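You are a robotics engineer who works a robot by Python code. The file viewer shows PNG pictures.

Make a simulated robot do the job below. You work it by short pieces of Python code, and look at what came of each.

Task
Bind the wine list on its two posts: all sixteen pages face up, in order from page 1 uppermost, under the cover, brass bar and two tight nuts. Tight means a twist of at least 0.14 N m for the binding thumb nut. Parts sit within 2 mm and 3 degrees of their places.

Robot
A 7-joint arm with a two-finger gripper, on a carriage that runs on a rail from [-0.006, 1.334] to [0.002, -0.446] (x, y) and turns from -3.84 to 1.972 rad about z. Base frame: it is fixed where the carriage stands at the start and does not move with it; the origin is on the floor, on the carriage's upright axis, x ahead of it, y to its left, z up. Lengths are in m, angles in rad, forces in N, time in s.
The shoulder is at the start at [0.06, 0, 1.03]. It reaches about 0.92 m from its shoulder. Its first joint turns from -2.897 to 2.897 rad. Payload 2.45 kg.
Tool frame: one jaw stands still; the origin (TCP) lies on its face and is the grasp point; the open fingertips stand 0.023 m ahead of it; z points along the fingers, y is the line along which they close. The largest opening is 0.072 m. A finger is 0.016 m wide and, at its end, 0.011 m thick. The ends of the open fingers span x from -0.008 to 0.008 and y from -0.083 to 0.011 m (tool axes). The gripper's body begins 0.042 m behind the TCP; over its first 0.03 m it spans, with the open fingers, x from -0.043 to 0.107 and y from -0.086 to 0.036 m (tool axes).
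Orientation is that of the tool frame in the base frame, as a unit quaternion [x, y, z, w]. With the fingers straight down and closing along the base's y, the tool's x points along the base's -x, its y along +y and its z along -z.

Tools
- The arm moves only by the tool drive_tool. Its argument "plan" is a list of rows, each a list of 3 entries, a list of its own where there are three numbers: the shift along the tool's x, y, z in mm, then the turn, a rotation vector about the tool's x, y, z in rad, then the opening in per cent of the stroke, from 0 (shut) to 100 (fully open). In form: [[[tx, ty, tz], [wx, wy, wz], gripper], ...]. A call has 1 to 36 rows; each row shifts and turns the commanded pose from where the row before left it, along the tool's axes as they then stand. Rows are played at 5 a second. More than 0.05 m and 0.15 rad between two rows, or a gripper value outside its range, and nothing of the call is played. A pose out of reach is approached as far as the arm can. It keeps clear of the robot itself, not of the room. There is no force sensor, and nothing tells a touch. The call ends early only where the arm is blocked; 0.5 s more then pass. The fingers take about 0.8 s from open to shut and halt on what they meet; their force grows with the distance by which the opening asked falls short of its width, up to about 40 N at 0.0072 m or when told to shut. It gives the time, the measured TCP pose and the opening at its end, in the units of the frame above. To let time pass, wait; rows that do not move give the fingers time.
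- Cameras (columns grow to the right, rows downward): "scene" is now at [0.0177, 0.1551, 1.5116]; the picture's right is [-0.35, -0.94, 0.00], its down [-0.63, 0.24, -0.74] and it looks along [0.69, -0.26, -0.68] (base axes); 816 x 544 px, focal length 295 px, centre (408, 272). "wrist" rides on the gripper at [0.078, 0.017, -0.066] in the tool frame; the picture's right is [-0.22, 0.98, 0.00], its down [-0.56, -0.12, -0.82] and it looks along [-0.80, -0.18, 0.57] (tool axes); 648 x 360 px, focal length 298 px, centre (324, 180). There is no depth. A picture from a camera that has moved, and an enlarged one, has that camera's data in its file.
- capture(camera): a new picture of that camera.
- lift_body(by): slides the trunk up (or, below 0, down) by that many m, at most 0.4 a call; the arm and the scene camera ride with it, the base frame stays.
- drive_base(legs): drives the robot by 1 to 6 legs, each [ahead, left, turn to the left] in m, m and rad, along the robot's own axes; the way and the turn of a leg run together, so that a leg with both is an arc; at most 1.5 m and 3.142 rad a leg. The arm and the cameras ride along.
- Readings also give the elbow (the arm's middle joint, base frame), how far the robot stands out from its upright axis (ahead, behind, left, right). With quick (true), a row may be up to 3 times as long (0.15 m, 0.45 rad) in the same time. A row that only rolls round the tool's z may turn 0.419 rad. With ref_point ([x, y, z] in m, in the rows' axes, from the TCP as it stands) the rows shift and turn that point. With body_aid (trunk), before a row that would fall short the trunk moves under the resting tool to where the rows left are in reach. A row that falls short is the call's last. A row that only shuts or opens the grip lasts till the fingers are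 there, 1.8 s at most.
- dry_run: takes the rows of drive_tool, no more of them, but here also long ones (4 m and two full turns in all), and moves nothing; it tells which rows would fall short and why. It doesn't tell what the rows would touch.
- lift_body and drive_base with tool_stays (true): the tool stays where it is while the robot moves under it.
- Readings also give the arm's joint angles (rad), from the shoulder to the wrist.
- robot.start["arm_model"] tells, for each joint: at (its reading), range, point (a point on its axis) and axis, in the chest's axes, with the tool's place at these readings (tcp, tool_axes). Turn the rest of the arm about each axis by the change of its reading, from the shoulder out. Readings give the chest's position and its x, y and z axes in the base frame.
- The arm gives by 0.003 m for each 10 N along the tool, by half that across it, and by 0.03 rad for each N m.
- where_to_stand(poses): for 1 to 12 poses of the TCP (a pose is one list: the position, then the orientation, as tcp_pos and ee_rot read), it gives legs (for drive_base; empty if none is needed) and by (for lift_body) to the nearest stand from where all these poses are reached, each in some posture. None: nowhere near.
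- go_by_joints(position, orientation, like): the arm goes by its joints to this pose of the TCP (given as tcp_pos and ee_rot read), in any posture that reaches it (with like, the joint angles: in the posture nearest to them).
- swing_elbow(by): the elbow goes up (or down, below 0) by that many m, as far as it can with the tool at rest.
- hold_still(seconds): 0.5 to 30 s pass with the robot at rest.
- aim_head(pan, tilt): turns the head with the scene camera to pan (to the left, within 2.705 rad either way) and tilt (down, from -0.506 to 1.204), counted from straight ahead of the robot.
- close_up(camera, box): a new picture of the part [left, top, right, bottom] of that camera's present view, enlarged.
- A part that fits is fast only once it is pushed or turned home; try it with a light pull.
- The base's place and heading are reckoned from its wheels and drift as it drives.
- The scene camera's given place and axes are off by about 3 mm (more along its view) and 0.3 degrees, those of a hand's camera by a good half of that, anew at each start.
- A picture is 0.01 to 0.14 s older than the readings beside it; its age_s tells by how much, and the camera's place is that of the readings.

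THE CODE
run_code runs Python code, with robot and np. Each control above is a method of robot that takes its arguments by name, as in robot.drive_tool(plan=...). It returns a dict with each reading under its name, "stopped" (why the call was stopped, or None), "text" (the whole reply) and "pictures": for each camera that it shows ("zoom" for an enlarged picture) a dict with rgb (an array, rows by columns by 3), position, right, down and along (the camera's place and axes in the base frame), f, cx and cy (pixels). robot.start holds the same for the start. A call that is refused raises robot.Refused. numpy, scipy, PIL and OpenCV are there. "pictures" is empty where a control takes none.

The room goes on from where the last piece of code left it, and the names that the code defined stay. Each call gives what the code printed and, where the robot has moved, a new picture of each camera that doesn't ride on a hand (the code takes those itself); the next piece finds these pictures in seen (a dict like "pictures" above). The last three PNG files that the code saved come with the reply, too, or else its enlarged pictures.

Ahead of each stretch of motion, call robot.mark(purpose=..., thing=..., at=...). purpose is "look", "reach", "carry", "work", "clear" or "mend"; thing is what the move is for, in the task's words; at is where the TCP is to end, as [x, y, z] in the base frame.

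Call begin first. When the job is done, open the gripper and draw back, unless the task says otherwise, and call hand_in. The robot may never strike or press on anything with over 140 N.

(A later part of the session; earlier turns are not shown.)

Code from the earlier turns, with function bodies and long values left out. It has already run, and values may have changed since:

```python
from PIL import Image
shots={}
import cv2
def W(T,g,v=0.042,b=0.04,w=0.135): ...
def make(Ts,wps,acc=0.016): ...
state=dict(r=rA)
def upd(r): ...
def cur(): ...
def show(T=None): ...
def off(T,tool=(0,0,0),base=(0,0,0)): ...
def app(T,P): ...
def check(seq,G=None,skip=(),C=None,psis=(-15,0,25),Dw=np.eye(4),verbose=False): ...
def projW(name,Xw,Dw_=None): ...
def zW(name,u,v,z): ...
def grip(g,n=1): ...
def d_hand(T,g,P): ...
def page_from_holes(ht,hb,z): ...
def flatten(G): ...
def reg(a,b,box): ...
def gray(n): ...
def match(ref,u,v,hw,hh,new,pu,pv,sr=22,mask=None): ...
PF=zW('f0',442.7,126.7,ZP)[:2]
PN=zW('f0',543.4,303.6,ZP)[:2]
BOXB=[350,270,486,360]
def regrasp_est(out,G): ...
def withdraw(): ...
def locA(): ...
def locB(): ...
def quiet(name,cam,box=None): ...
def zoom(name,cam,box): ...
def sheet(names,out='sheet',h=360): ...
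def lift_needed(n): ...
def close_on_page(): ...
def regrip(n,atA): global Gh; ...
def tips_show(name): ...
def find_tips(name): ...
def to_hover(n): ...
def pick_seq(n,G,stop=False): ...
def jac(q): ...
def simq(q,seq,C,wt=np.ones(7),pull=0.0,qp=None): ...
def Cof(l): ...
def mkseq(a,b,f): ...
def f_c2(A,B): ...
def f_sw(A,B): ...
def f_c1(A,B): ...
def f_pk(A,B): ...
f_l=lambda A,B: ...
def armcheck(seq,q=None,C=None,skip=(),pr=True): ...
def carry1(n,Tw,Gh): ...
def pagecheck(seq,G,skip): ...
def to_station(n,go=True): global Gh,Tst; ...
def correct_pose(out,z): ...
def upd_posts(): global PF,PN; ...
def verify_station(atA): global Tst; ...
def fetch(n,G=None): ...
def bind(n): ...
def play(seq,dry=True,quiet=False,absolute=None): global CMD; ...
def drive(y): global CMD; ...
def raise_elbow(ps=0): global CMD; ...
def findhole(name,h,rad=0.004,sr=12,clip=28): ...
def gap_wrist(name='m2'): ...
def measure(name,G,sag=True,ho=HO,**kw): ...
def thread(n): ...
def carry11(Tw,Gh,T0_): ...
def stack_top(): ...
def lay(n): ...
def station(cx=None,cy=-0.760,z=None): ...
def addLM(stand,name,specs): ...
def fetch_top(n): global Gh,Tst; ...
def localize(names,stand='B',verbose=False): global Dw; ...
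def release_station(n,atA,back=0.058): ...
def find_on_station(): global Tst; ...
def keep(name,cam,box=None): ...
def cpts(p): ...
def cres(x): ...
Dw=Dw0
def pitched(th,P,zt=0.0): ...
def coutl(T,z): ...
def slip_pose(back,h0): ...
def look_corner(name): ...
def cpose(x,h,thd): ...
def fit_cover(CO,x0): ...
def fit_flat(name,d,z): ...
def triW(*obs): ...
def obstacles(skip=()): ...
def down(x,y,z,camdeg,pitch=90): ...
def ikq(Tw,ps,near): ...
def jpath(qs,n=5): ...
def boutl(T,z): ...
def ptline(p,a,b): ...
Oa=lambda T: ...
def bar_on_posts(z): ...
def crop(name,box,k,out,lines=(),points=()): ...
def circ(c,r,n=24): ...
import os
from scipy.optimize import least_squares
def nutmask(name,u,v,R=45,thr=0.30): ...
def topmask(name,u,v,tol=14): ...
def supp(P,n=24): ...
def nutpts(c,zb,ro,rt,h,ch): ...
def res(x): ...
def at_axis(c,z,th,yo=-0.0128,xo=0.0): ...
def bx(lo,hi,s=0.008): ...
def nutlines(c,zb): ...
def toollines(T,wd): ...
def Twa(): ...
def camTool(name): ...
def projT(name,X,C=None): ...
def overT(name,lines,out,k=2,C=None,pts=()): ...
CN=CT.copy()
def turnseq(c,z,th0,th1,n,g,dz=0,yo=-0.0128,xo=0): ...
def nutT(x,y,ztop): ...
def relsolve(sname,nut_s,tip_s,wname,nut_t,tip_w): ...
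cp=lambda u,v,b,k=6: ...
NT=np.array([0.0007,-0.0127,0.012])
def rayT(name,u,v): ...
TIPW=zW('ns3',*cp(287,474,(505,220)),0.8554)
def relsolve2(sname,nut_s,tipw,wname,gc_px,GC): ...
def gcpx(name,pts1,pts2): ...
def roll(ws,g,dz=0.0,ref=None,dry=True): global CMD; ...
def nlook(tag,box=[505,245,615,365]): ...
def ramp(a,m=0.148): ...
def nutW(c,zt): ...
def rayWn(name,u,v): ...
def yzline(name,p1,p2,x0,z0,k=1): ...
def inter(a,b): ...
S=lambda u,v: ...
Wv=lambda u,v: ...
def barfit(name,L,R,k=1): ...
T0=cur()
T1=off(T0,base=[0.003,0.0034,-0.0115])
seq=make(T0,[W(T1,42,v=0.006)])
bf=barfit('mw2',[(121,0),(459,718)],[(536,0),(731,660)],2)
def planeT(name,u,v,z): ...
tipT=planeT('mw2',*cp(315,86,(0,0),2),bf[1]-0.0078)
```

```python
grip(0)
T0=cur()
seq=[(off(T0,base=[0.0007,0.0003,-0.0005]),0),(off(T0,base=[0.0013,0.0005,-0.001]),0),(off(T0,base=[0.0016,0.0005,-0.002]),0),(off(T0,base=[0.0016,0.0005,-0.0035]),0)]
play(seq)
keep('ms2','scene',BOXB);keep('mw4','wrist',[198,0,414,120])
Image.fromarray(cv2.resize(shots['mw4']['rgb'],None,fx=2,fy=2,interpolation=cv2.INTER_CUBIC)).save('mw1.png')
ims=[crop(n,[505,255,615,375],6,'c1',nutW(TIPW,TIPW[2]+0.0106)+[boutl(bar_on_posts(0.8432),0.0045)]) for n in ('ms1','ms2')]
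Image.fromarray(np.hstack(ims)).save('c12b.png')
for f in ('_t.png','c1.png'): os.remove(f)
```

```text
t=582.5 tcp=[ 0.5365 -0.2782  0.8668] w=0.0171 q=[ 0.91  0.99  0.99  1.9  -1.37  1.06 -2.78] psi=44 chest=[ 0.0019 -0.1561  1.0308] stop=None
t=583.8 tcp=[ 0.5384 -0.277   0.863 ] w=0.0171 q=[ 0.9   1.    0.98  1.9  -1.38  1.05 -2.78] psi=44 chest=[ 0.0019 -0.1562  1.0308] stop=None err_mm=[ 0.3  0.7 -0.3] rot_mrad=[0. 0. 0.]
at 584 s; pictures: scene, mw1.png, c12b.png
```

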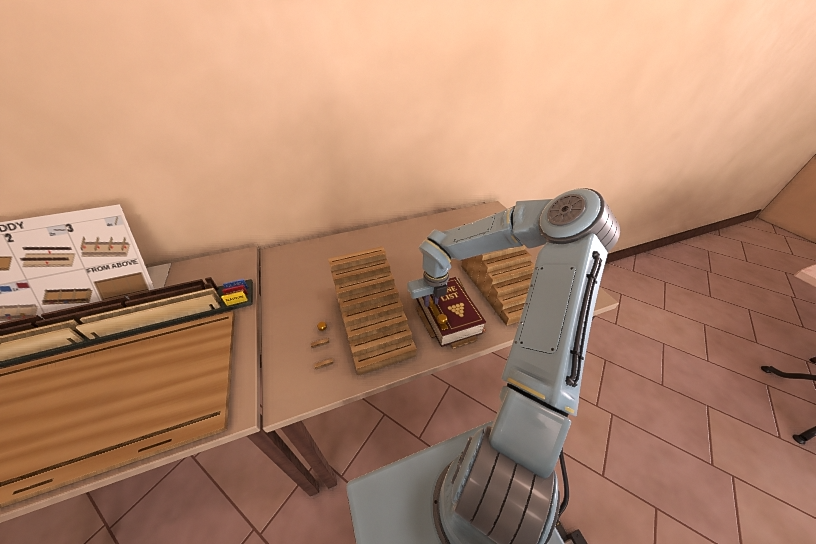

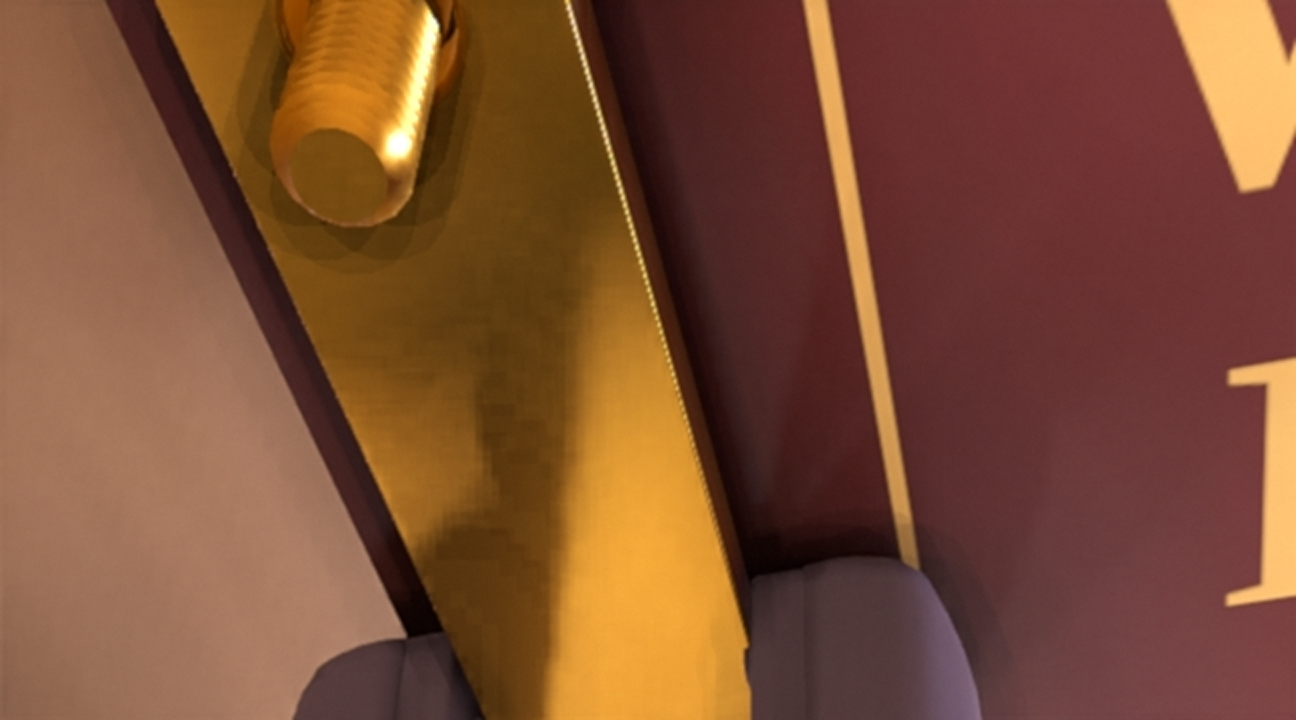

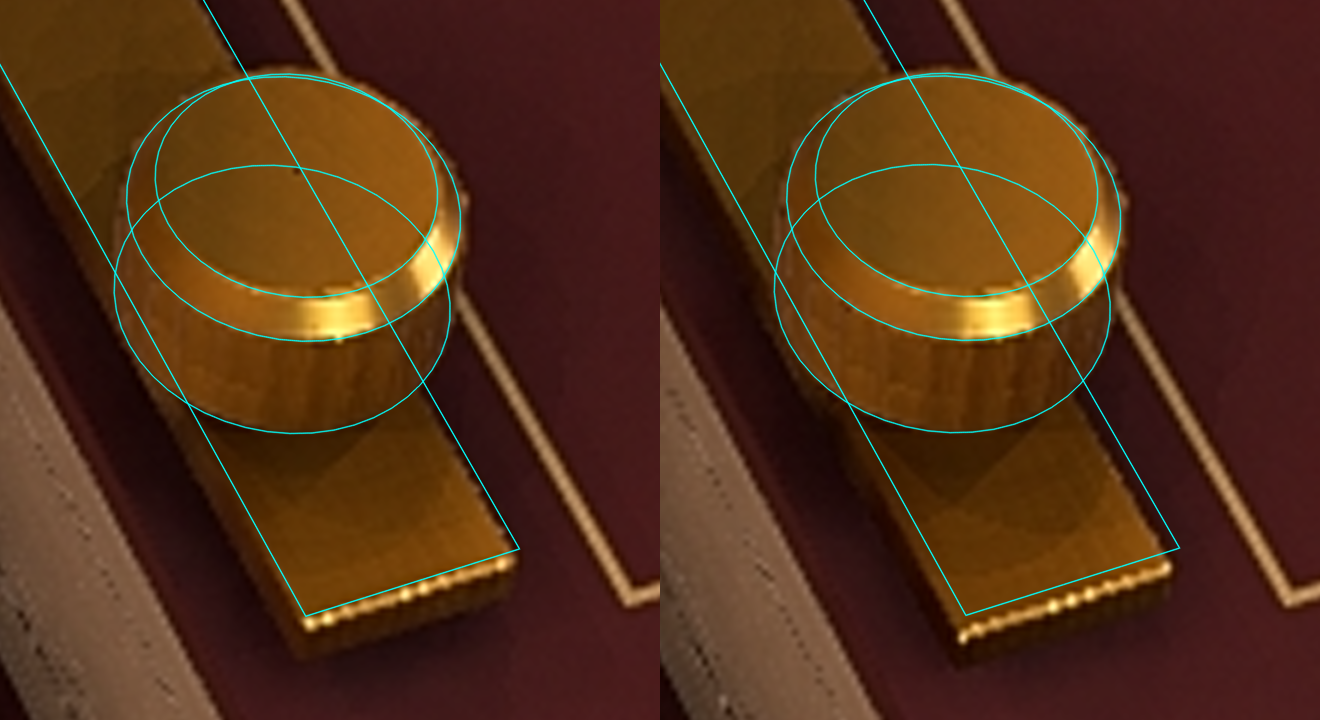

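```python
T0=cur()
play([(off(T0,base=[0,0,-0.001]),0),(off(T0,base=[0,0,-0.0018]),0)])
keep('mw5','wrist',[198,0,414,120])
r=upd(robot.drive_tool(plan=[[[0,0,-1.0],[0,0,0],50],[[0,1.5,-2.0],[0,0,0],50]]));show();CMD=cur()
T0=cur()
# nut axis in readings, from the last time it was held there
AXN=np.array([0.4615,-0.2699])
Tn=at_axis(AXN,0.8767,358,yo=-0.0148,xo=0.0007)
robot.mark(purpose='reach',thing='nut',at=[float(v) for v in Tn[:3,3]])
w1=off(T0,base=[-0.008,-0.005,0.012]);w2=off(Tn,base=[0.025,-0.002,0.002]);w3=off(Tn,base=[0.006,-0.0015,0.0])
seq=make(T0,[W(w1,50,v=0.015,b=0.008),W(w2,50,v=0.025,b=0.01),W(w3,50,v=0.012,b=0.003),W(Tn,50,v=0.008)])
for T,g in seq: print(T[:3,3].round(4),end=' | ')
play(seq)
locB();keep('ns15','scene',BOXB);keep('nw15','wrist',[225,65,405,165])
overT('nw15',nutT(*NT),'nw7o',C=CN)
ims=[crop(n,[505,255,615,375],6,'c1',nutW(TIPW,TIPW[2]+0.0106)+[boutl(bar_on_posts(0.839),0.0045)]) for n in ('ms2','ns15')]
Image.fromarray(np.hstack(ims)).save('c12b.png')
for f in ('_t.png','c1.png'): os.remove(f)
print(state['r']['text'])
```

```text
t=584.3 tcp=[ 0.5384 -0.277   0.8626] w=0.0171 q=[ 0.9   1.    0.98  1.9  -1.38  1.05 -2.78] psi=44 chest=[ 0.0018 -0.1562  1.0308] stop=None err_mm=[0.  0.  1.4] rot_mrad=[0. 0. 0.]
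t=585.0 tcp=[ 0.537  -0.279   0.8649] w=0.0359 q=[ 0.91  1.    0.98  1.9  -1.37  1.05 -2.78] psi=44 chest=[ 0.0018 -0.1562  1.0308] stop=None
[ 0.5309 -0.2825  0.8734] | [ 0.5135 -0.2849  0.8775] | [ 0.4909 -0.2863  0.8784] | [ 0.4782 -0.2865  0.8779] | [ 0.4669 -0.2861  0.8768] | [ 0.4603 -0.2847  0.8767] | t=586.6 tcp=[ 0.4606 -0.2845  0.877 ] w=0.0359 q=[ 1.05  0.89  1.02  2.15 -1.41  0.95 -2.62] psi=42 chest=[ 0.0018 -0.1562  1.0313] stop=None err_mm=[0.3 0.2 0.3] rot_mrad=[-4.1 -3.9  0.9]
loc n=10 D=[-0.98 -0.61  0.44  0.11] maxres=0.63
time_s: 586.6
tcp_pos: [0.4606, -0.2845, 0.877]
ee_rot: [1.0, -0.017, 0.002, 0.002]
gripper_width: 0.0359
joint angles: [1.051, 0.894, 1.019, 2.15, -1.407, 0.951, -2.621]
elbow: [0.2556, -0.4247, 1.2695]
joints allow a turn about the tool's z of: [6.283, -0.349]
trunk travel left (down, up): [-0.513, 0.077]
robot x, y, heading: [-0.0029, -0.1526, 0.002]
stands out: [0.566, 0.228, 1.7, 0.501]
chest position: [0.0018, -0.1562, 1.0313]
chest axes: [[1.0, 0.0028, 0.0], [-0.0028, 1.0, 0.0], [0.0, 0.0, 1.0]]
head pan, tilt: [-0.363, 0.744]
at 587 s; pictures: scene, nw7o.png, c12b.png
```

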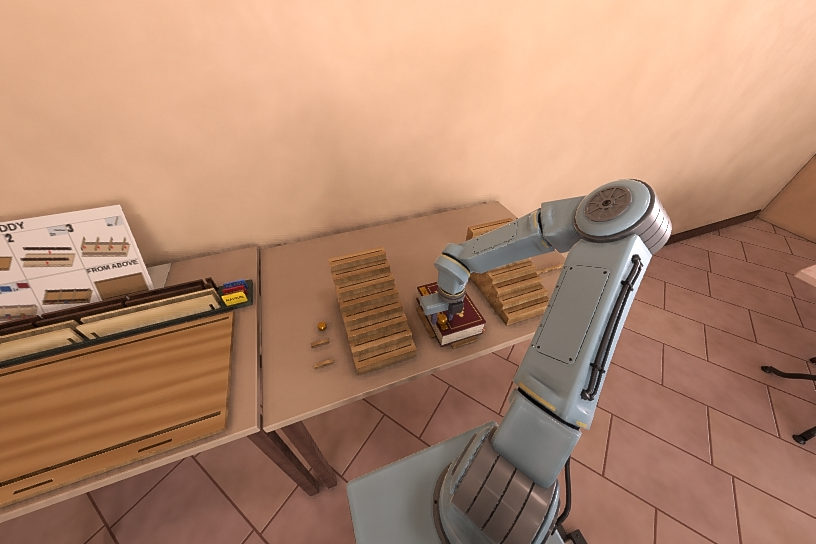

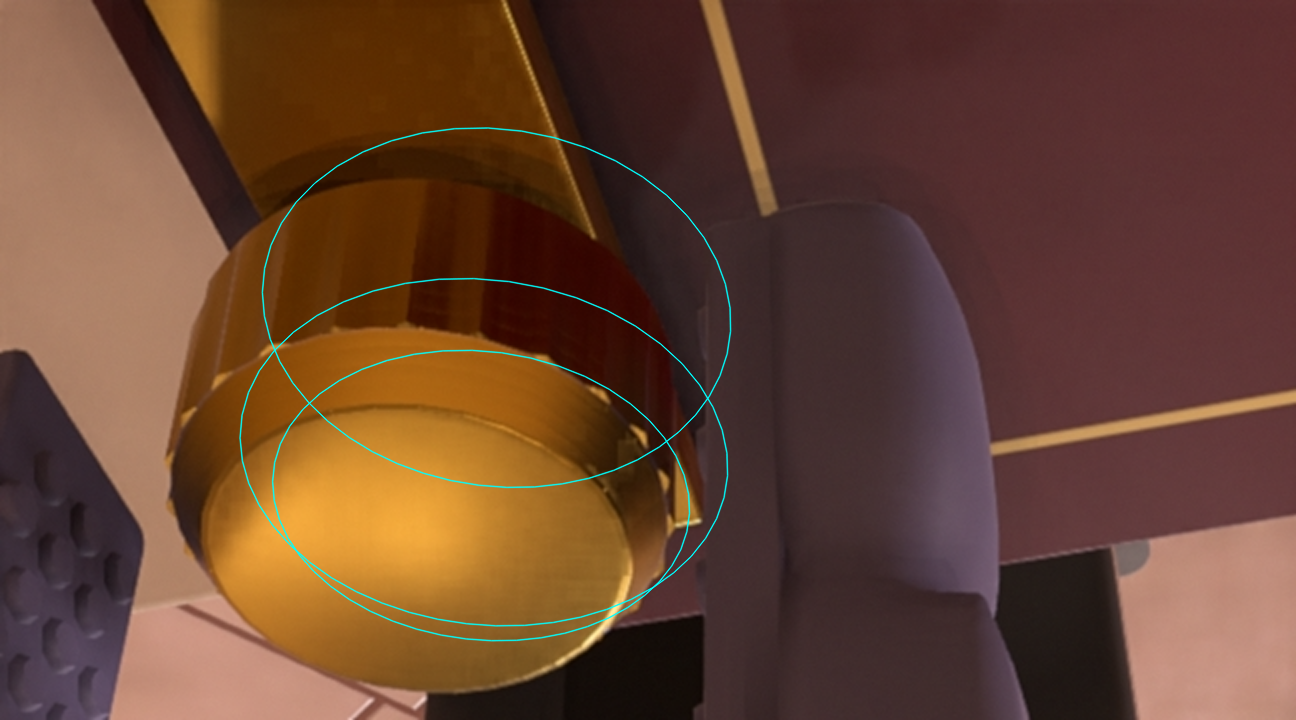

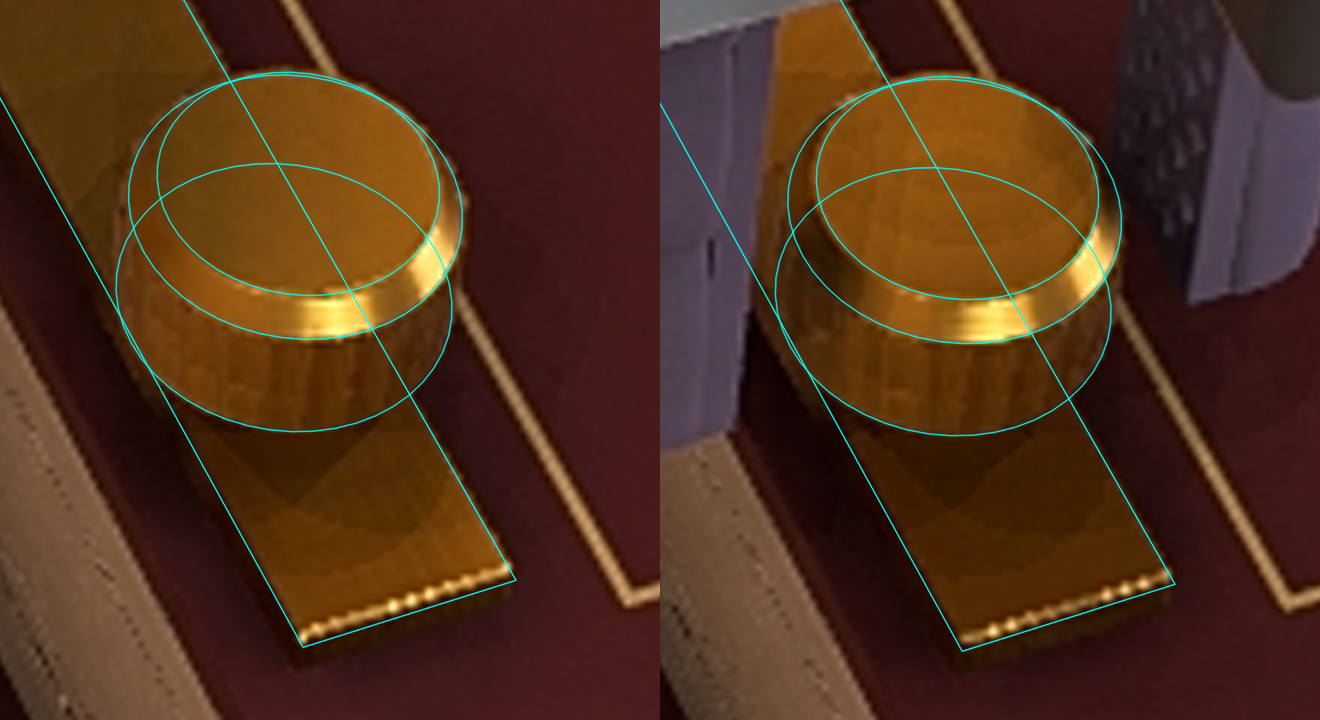

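```python
R5=down(0,0,0,345.0)[:3,:3]
def nut_in_tool(wname,uc,vn,z,k=2):
    """from the top face: centre column uc and near-edge row vn"""
    def f(x):
        P=projT(wname,circ([x[0],x[1],z],0.0108,96),CN);u,v=cp(uc,vn,(0,0),k)
        return [(P[:,0].min()+P[:,0].max())/2-u,P[:,1].min()-v]
    return np.r_[least_squares(f,[0,-0.013],x_scale=0.001).x,z]
ref0=nut_in_tool('nw7',487,424,0.012);print('ref',ref0)
def fingerpx(sname,R,nt,nutc,corner=(-0.008,0.0005,0.023)): return projW(sname,nutc+R@(np.array(corner)-nt))
nutc5=zW('ns5',*cp(303,267,(505,240)),0.866)
cal=np.array(cp(487,420,(505,240)))-fingerpx('ns5',R5,ref0,nutc5);print('cal',cal)
nutc=zW('ns15',*cp(298,186,(505,255)),0.866)
for z in (0.009,0.010,0.011,0.012):
    nt=nut_in_tool('nw15',418,405,z);print(nt,(np.array(cp(527,305,(505,255)))-fingerpx('ns15',Twa()[:3,:3],nt,nutc)-cal).round(2))
```

```text
ref [ 0.0005 -0.0124  0.012 ]
cal [ 1.6359 -1.932 ]
[ 0.0007 -0.0159  0.009 ] [-1.01 -2.16]
[-0.0002 -0.0163  0.01  ] [-1.19  0.84]
[-0.0011 -0.0167  0.011 ] [-1.38  3.85]
[-0.002  -0.0171  0.012 ] [-1.56  6.86]
at 587 s; pictures: none, as the robot has not moved
```

```python
T0=cur()
robot.mark(purpose='work',thing='nut',at=[float(v) for v in at_axis(AXN,0.875,0)[:3,3]])
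r=upd(robot.drive_tool(plan=[[[0,-2.2,0],[0,0,0],50],[[0,-1.4,0],[0,0,0],44],[[0,0,0],[0,0,0],0]]));show();CMD=cur()
NT=np.array([0.0,-0.0125,0.010])
keep('nw16','wrist',[225,65,405,165]);print(app(cur(),NT))
roll(ramp(2.2),0,dz=0.0018)
nlook('17')
Image.fromarray(np.vstack([shots['nw16']['rgb'],shots['nw17']['rgb']])).resize((972,1080),Image.BICUBIC).save('a1.png')
```

```text
t=587.7 tcp=[ 0.4614 -0.2812  0.8772] w=0.0244 q=[ 1.04  0.89  1.02  2.15 -1.41  0.95 -2.61] psi=42 chest=[ 0.0018 -0.1561  1.0313] stop=None
[ 0.4619 -0.2687  0.8672]
t=591.2 tcp=[ 0.4514 -0.262   0.8765] w=0.024 q=[ 0.9   0.76  0.84  2.2  -1.23  0.75 -0.39] psi=31 chest=[-0.     -0.1566  1.0293] stop=None
heading 231.95 lag mrad -0.9 axis pt [ 0.4613 -0.2698  0.8666] tilt [ 0.0035 -0.0072]
at 591 s; pictures: scene, c12b.png, nw7o.png, a1.png
```

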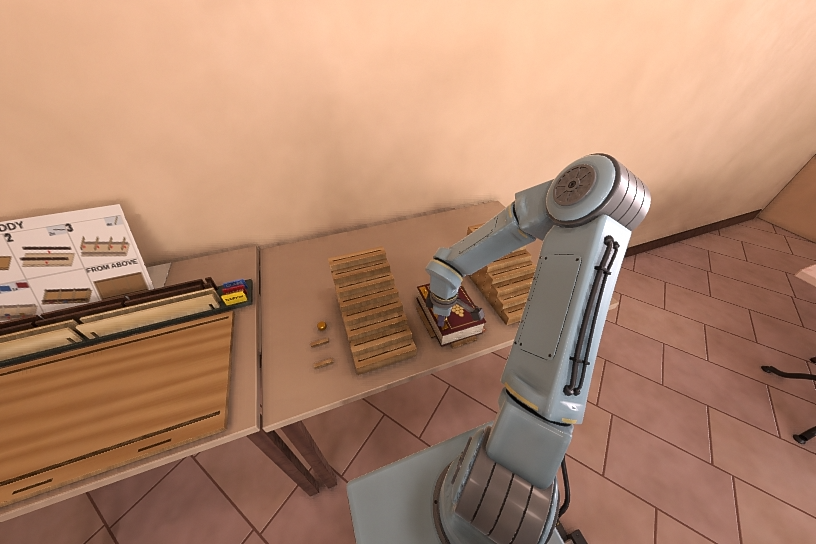

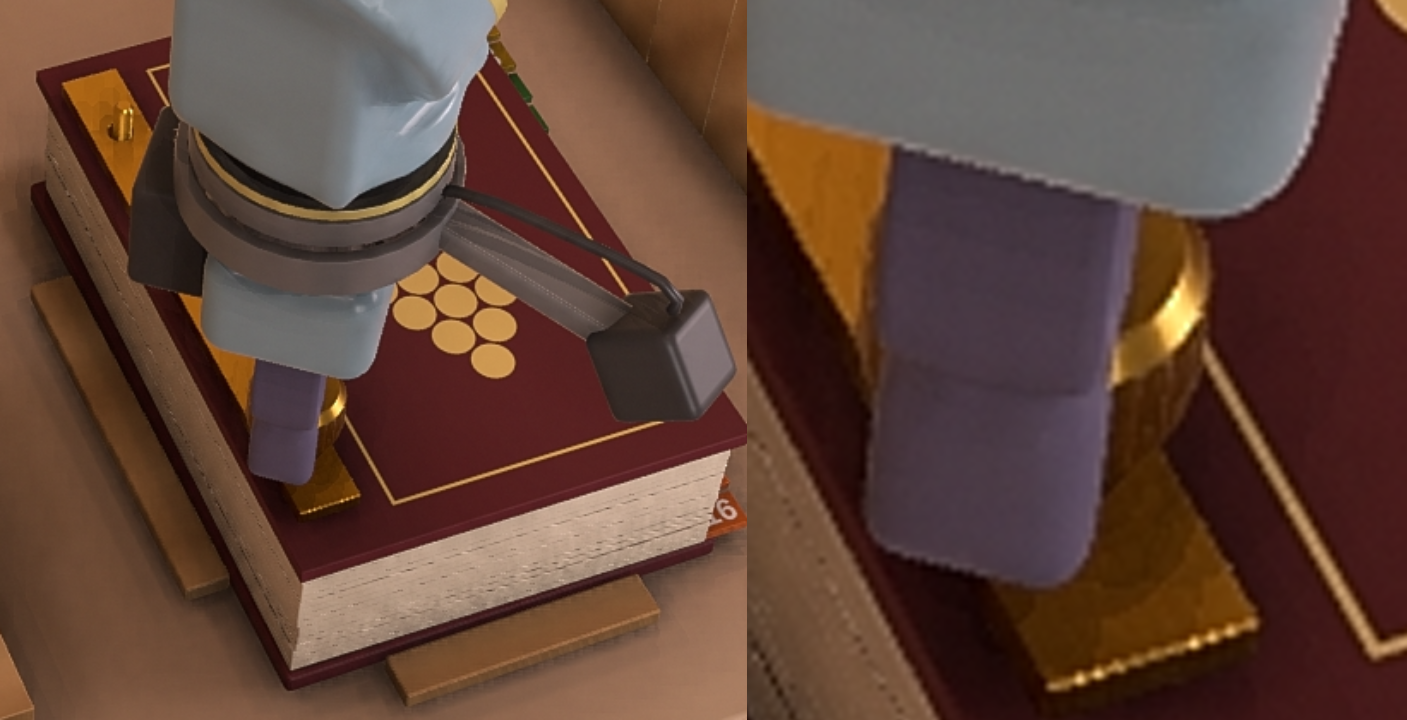

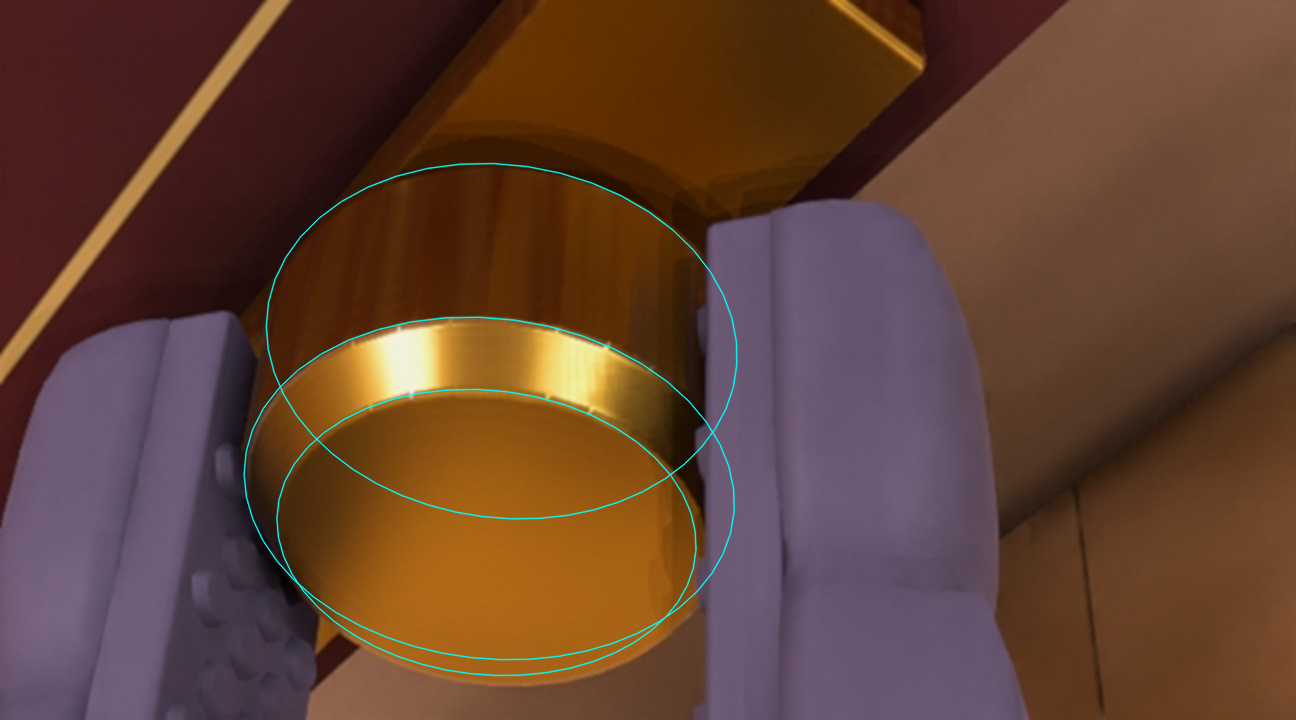

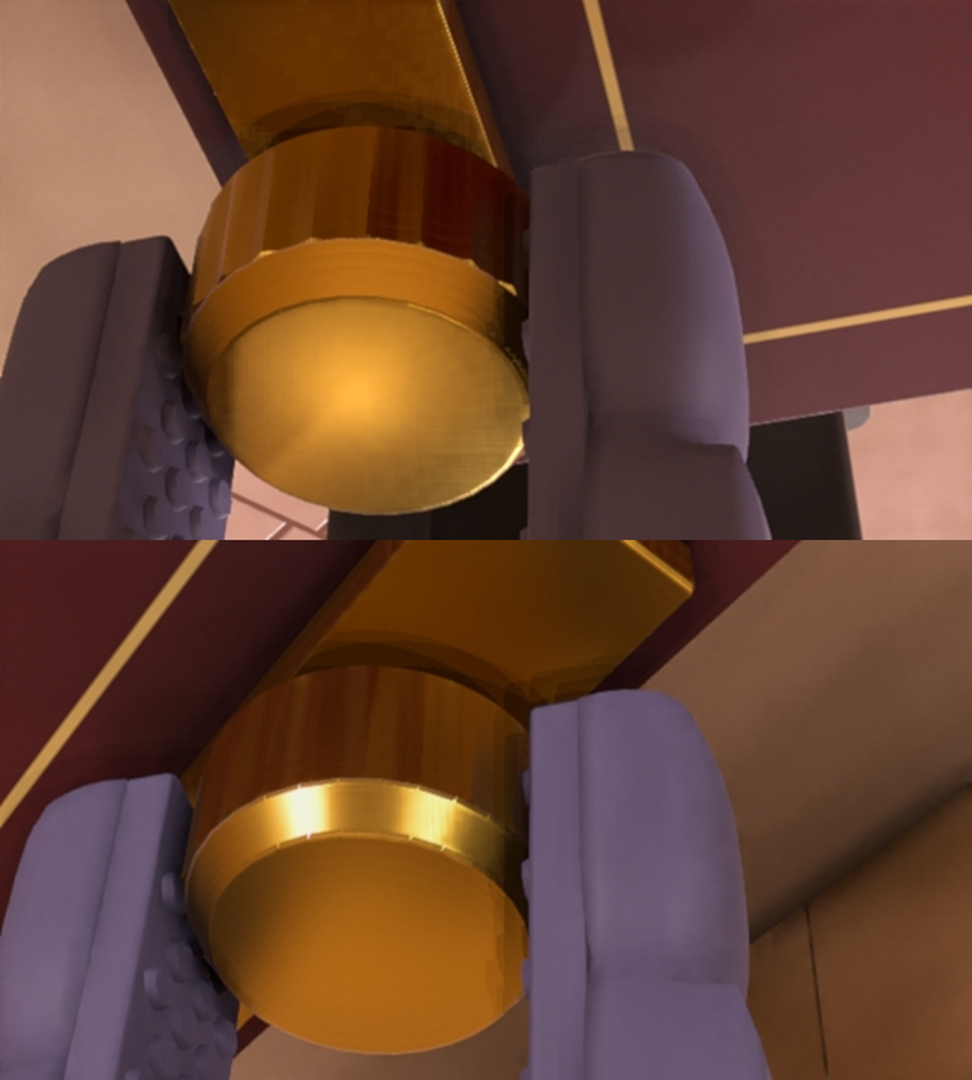

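```python
sq=turnseq(PN,0.876,232,-40,20,0);check(sq,Dw=Dw,psis=(0,));d_,Q=armcheck(sq);print(Q[::5])
roll(ramp(2.3),0,dz=0.0006)
nlook('18')
ims=[crop(n,[520,255,600,345],6,'c1',nutW(TIPW,TIPW[2]+0.0106)) for n in ('ns15','ns17','ns18')]
Image.fromarray(np.hstack(ims)).save('a1.png')
for f in ('_t.png','c1.png'): os.remove(f)
```

```text
20 rows {'body': (0.0392, 'stepL4', 11), 'fingers': (0.0, 'post1', 0), 'wrist': (0.0861, 'post1', 7), 'joint': (-0.0946, None, 18), 'arm': (0.1427, 'post1', 8)}
arm {'upper': (0.359, 'stack', 0), 'elbow': (0.414, 'stack', 0), 'fore': (0.151, 'post1', 19), 'wrist': (0.081, 'post1', 14)} joint margin -0.23 psi 30 -> -4
[[ 0.8776  0.7502  0.8143  2.1988 -1.1909  0.7309 -0.1726]
 [ 0.7246  0.6906  0.6212  2.1534 -0.9631  0.6287  0.863 ]
 [ 0.5621  0.6413  0.3728  2.1215 -0.6451  0.5381  1.7732]
 [ 0.377   0.6031  0.0931  2.1423 -0.2533  0.4648  2.6002]]
t=594.9 tcp=[ 0.4743 -0.2652  0.8767] w=0.024 q=[ 0.6   0.65  0.44  2.12 -0.74  0.56  1.56] psi=15 chest=[-0.0001 -0.1564  1.0296] stop=None
heading 99.98 lag mrad -3.3 axis pt [ 0.462  -0.2674  0.8667] tilt [-0.0023 -0.0059]
at 595 s; pictures: scene, c12b.png, nw7o.png, a1.png
```

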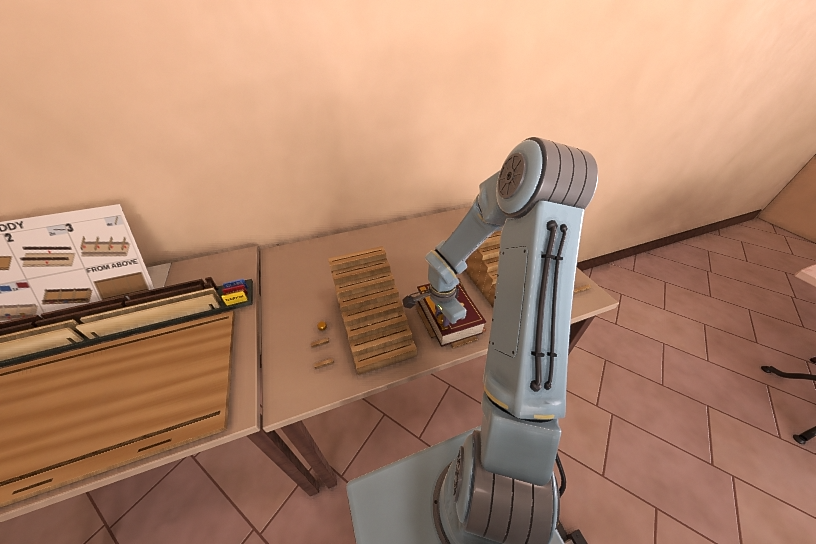

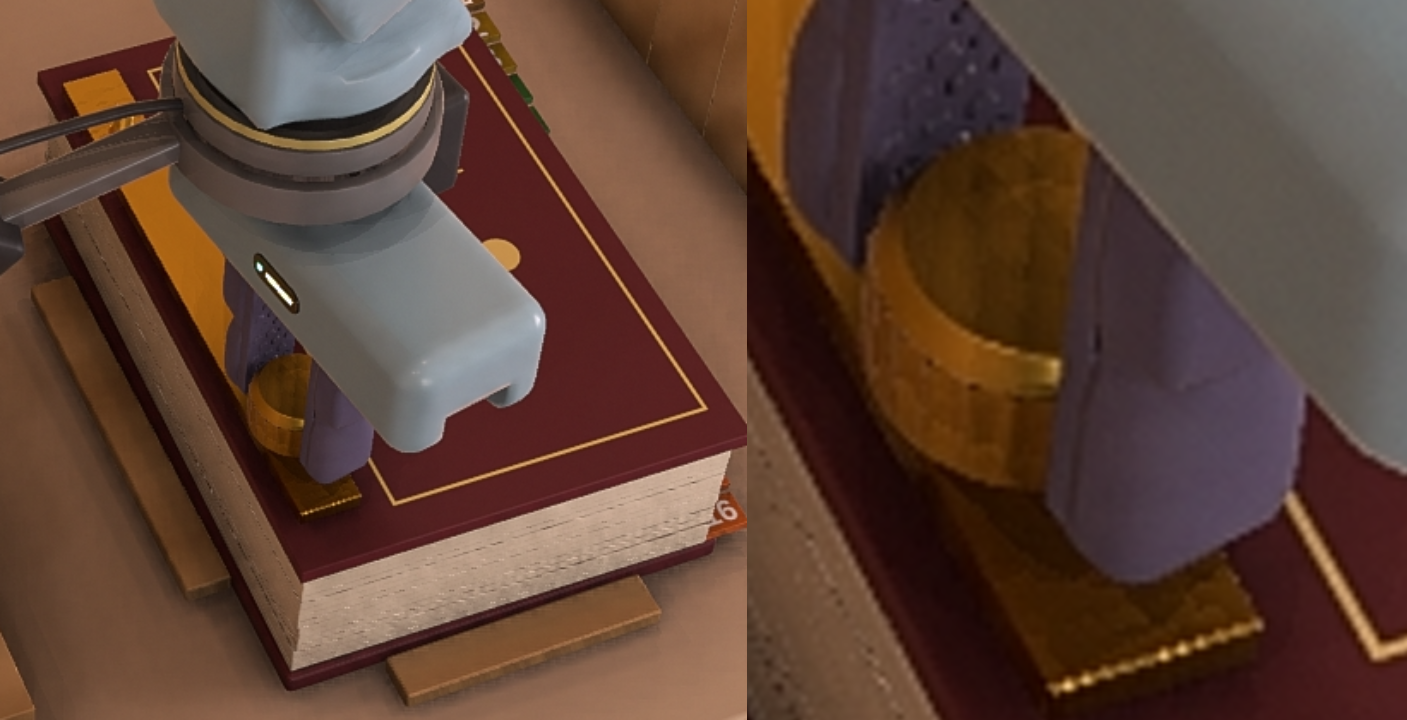

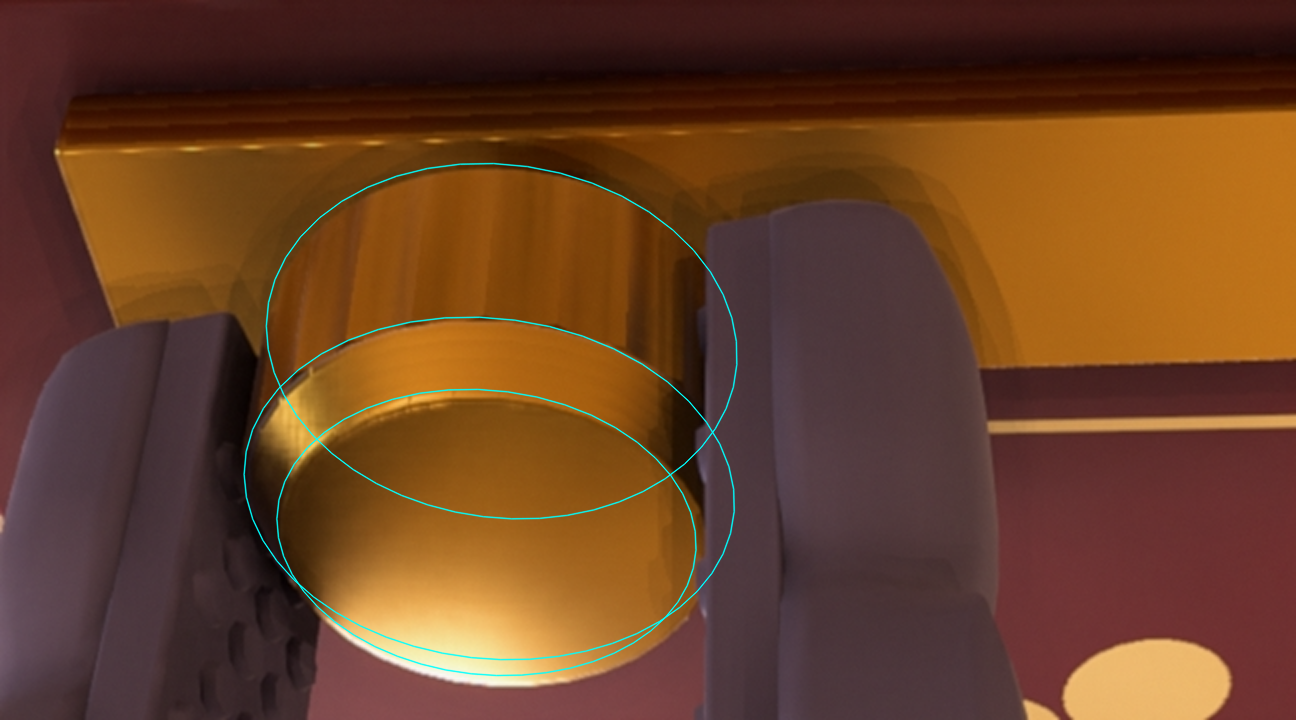

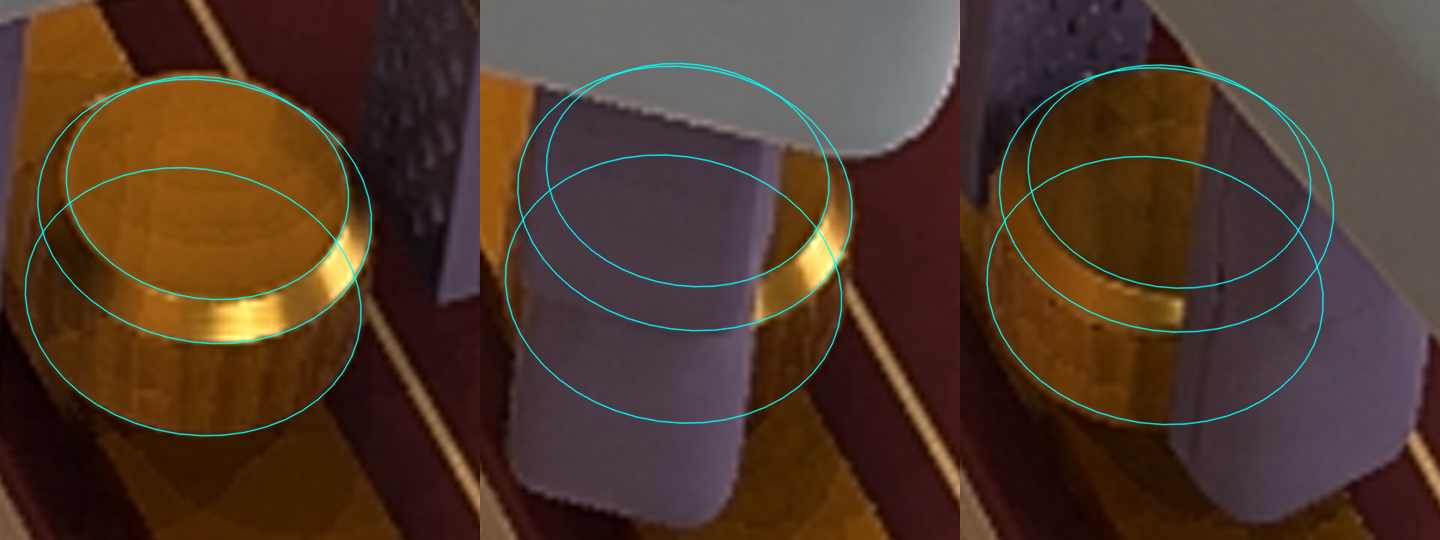

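```python
print(state['r']['text'])
roll(ramp(1.78),0,dz=0.0003)
nlook('19')
ims=[crop(n,[520,255,625,365],6,'c1') for n in ('ns15','ns19')]
Image.fromarray(np.hstack(ims)).save('a1.png')
for f in ('_t.png','c1.png'): os.remove(f)
Image.fromarray(np.vstack([shots['nw16']['rgb'],shots['nw19']['rgb']])).resize((972,1080),Image.BICUBIC).save('a2.png')
def nutshift(n,ref='ns15'):
    m=match(ref,555,300,22,22,n,555,301);g=match(ref,610,352,14,12,n,610,352);print(n,np.round(m,2),np.round(g,2),'down mm',round(((m[1]-300)-(g[1]-352))/1.37,2))
nutshift('ns19');print(state['r']['text'])
```

```text
time_s: 594.9
tcp_pos: [0.4743, -0.2652, 0.8767]
ee_rot: [0.643, 0.766, -0.003, 0.001]
gripper_width: 0.024
joint angles: [0.6, 0.654, 0.436, 2.124, -0.744, 0.564, 1.555]
elbow: [0.2949, -0.2972, 1.327]
joints allow a turn about the tool's z of: [4.363, -4.887]
trunk travel left (down, up): [-0.513, 0.077]
robot x, y, heading: [-0.0028, -0.1526, 0.002]
stands out: [0.531, 0.228, 1.7, 0.501]
chest position: [-0.0001, -0.1564, 1.0296]
chest axes: [[1.0, 0.0029, 0.0002], [-0.0029, 1.0, -0.0001], [-0.0002, 0.0001, 1.0]]
head pan, tilt: [-0.363, 0.744]
t=598.1 tcp=[ 0.4612 -0.282   0.8756] w=0.024 q=[ 0.29  0.6  -0.02  2.15 -0.08  0.45  2.73] psi=-1 chest=[ 0.0001 -0.1564  1.0294] stop=None
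heading 358.17 lag mrad 3.0 axis pt [ 0.4616 -0.2695  0.8656] tilt [0.    0.002]
ns19 [555.62 299.17   0.93] [610.43 349.93   0.97] down mm 0.91
time_s: 598.1
tcp_pos: [0.4612, -0.282, 0.8756]
ee_rot: [1.0, -0.016, 0.0, -0.001]
gripper_width: 0.024
joint angles: [0.291, 0.6, -0.019, 2.152, -0.084, 0.45, 2.728]
elbow: [0.3104, -0.2291, 1.3448]
joints allow a turn about the tool's z of: [2.618, -6.283]
trunk travel left (down, up): [-0.513, 0.077]
robot x, y, heading: [-0.0029, -0.1526, 0.002]
stands out: [0.567, 0.228, 1.7, 0.501]
chest position: [0.0001, -0.1564, 1.0294]
chest axes: [[1.0, 0.0028, 0.0], [-0.0028, 1.0, 0.0], [0.0, 0.0, 1.0]]
head pan, tilt: [-0.363, 0.744]
at 598 s; pictures: scene, nw7o.png, a1.png, a2.png
```

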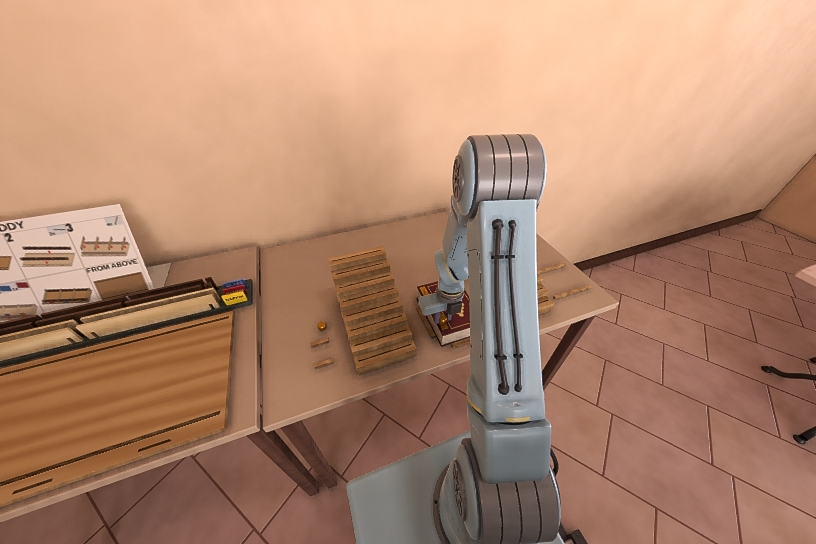

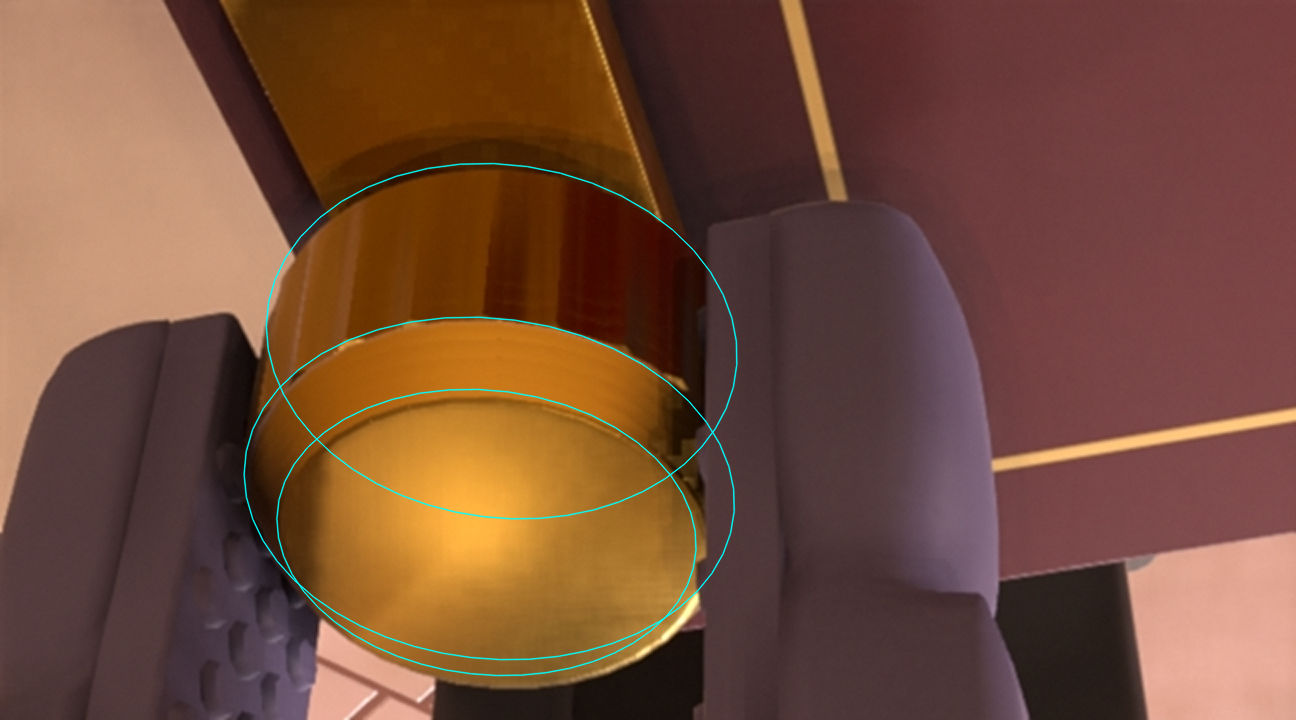

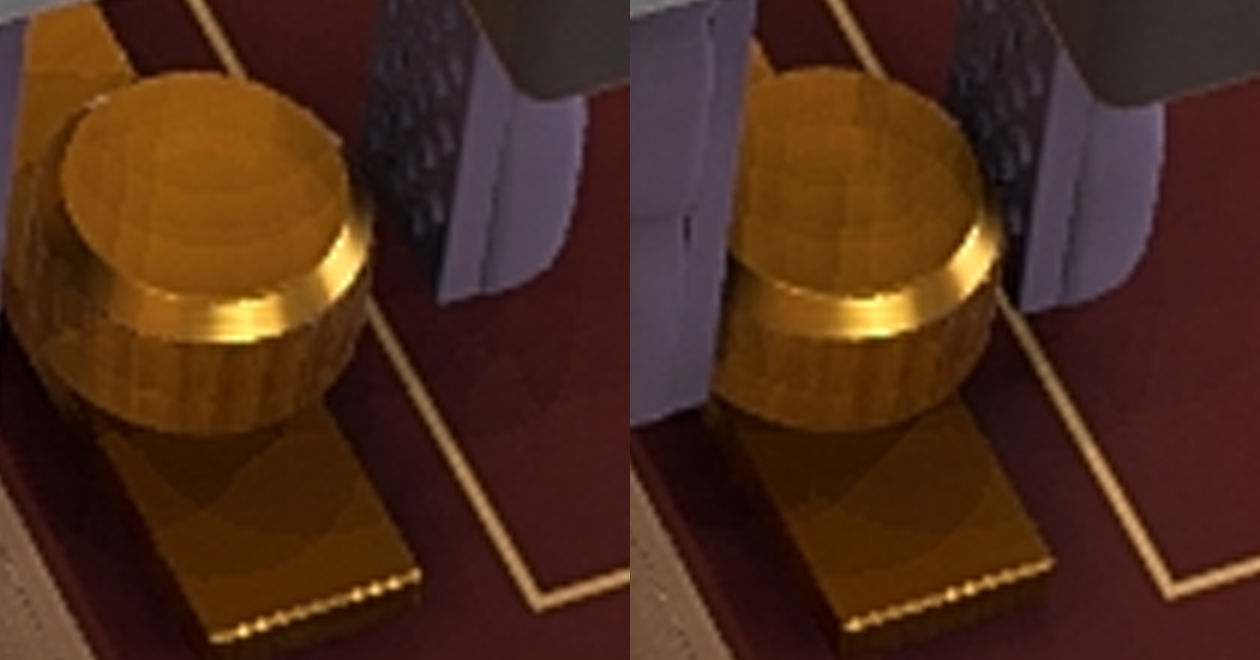

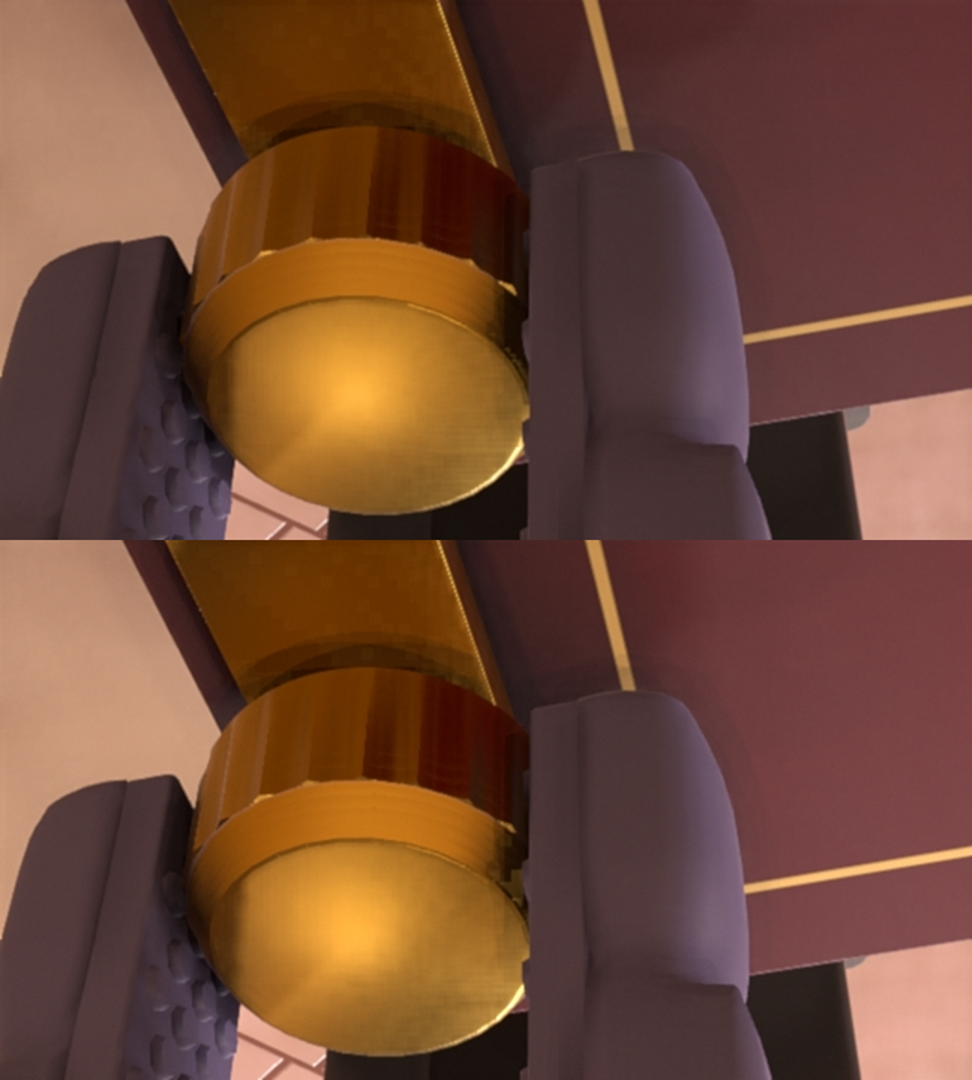

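```python
def rows_play(R,dry=True):
    global CMD
    if dry:
        dd=robot.dry_run(plan=R)
        if 'every row' not in dd['text']: raise RuntimeError(dd['text'])
    r=upd(robot.drive_tool(plan=R));show();CMD=cur()
    if r['stopped']: raise RuntimeError(r['text'])
    return r
def rewind(a,pre=1.6,g=48,up=20.0):
    n=int(np.ceil((a-0.4)/0.40));ws=[0.2]+[(a-0.4)/n]*n+[0.2]
    # after the roll the TCP has to come to its place beside the nut's axis
    c=np.array([NT[0],NT[1]-0.0025]);Rm=np.array([[np.cos(a),-np.sin(a)],[np.sin(a),np.cos(a)]]);sh=(Rm@c-c)*1000
    R=[[[0,0,0],[0,0,0],g],[[0,2.5,-3],[0,0,0],g],[[0,0,-(up-3)*0.55],[0,0,0],g],[[0,0,-(up-3)*0.45],[0,0,0],g]]
    R+=[[[0,0,0],[0,0,-w],g] for w in ws]
    if np.linalg.norm(sh)>1: R+=[[[float(sh[0]/2),float(sh[1]/2),0],[0,0,0],g]]*2+[[[0,0,0],[0,0,0],g]]
    dn=up-pre
    R+=[[[0,0,dn*0.35],[0,0,0],g],[[0,0,dn*0.45],[0,0,0],g],[[0,0,dn*0.2],[0,0,0],g]]
    return rows_play(R)
robot.mark(purpose='work',thing='nut',at=[float(v) for v in at_axis(AXN,0.874,0)[:3,3]])
rewind(2*np.pi)
nlook('20');print(app(cur(),NT+[0,-0.0025,0]));nutshift('ns20')
```

```text
t=603.6 tcp=[ 0.4618 -0.2832  0.8773] w=0.034 q=[ 1.04  0.89  1.02  2.15 -1.41  0.95 -2.61] psi=42 chest=[ 0.0009 -0.1555  1.0298] stop=None
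[ 0.4623 -0.2682  0.8672]
ns20 [554.89 300.05   0.99] [610.14 350.79   0.99] down mm 0.92
at 604 s; pictures: scene, c12b.png, nw7o.png
```

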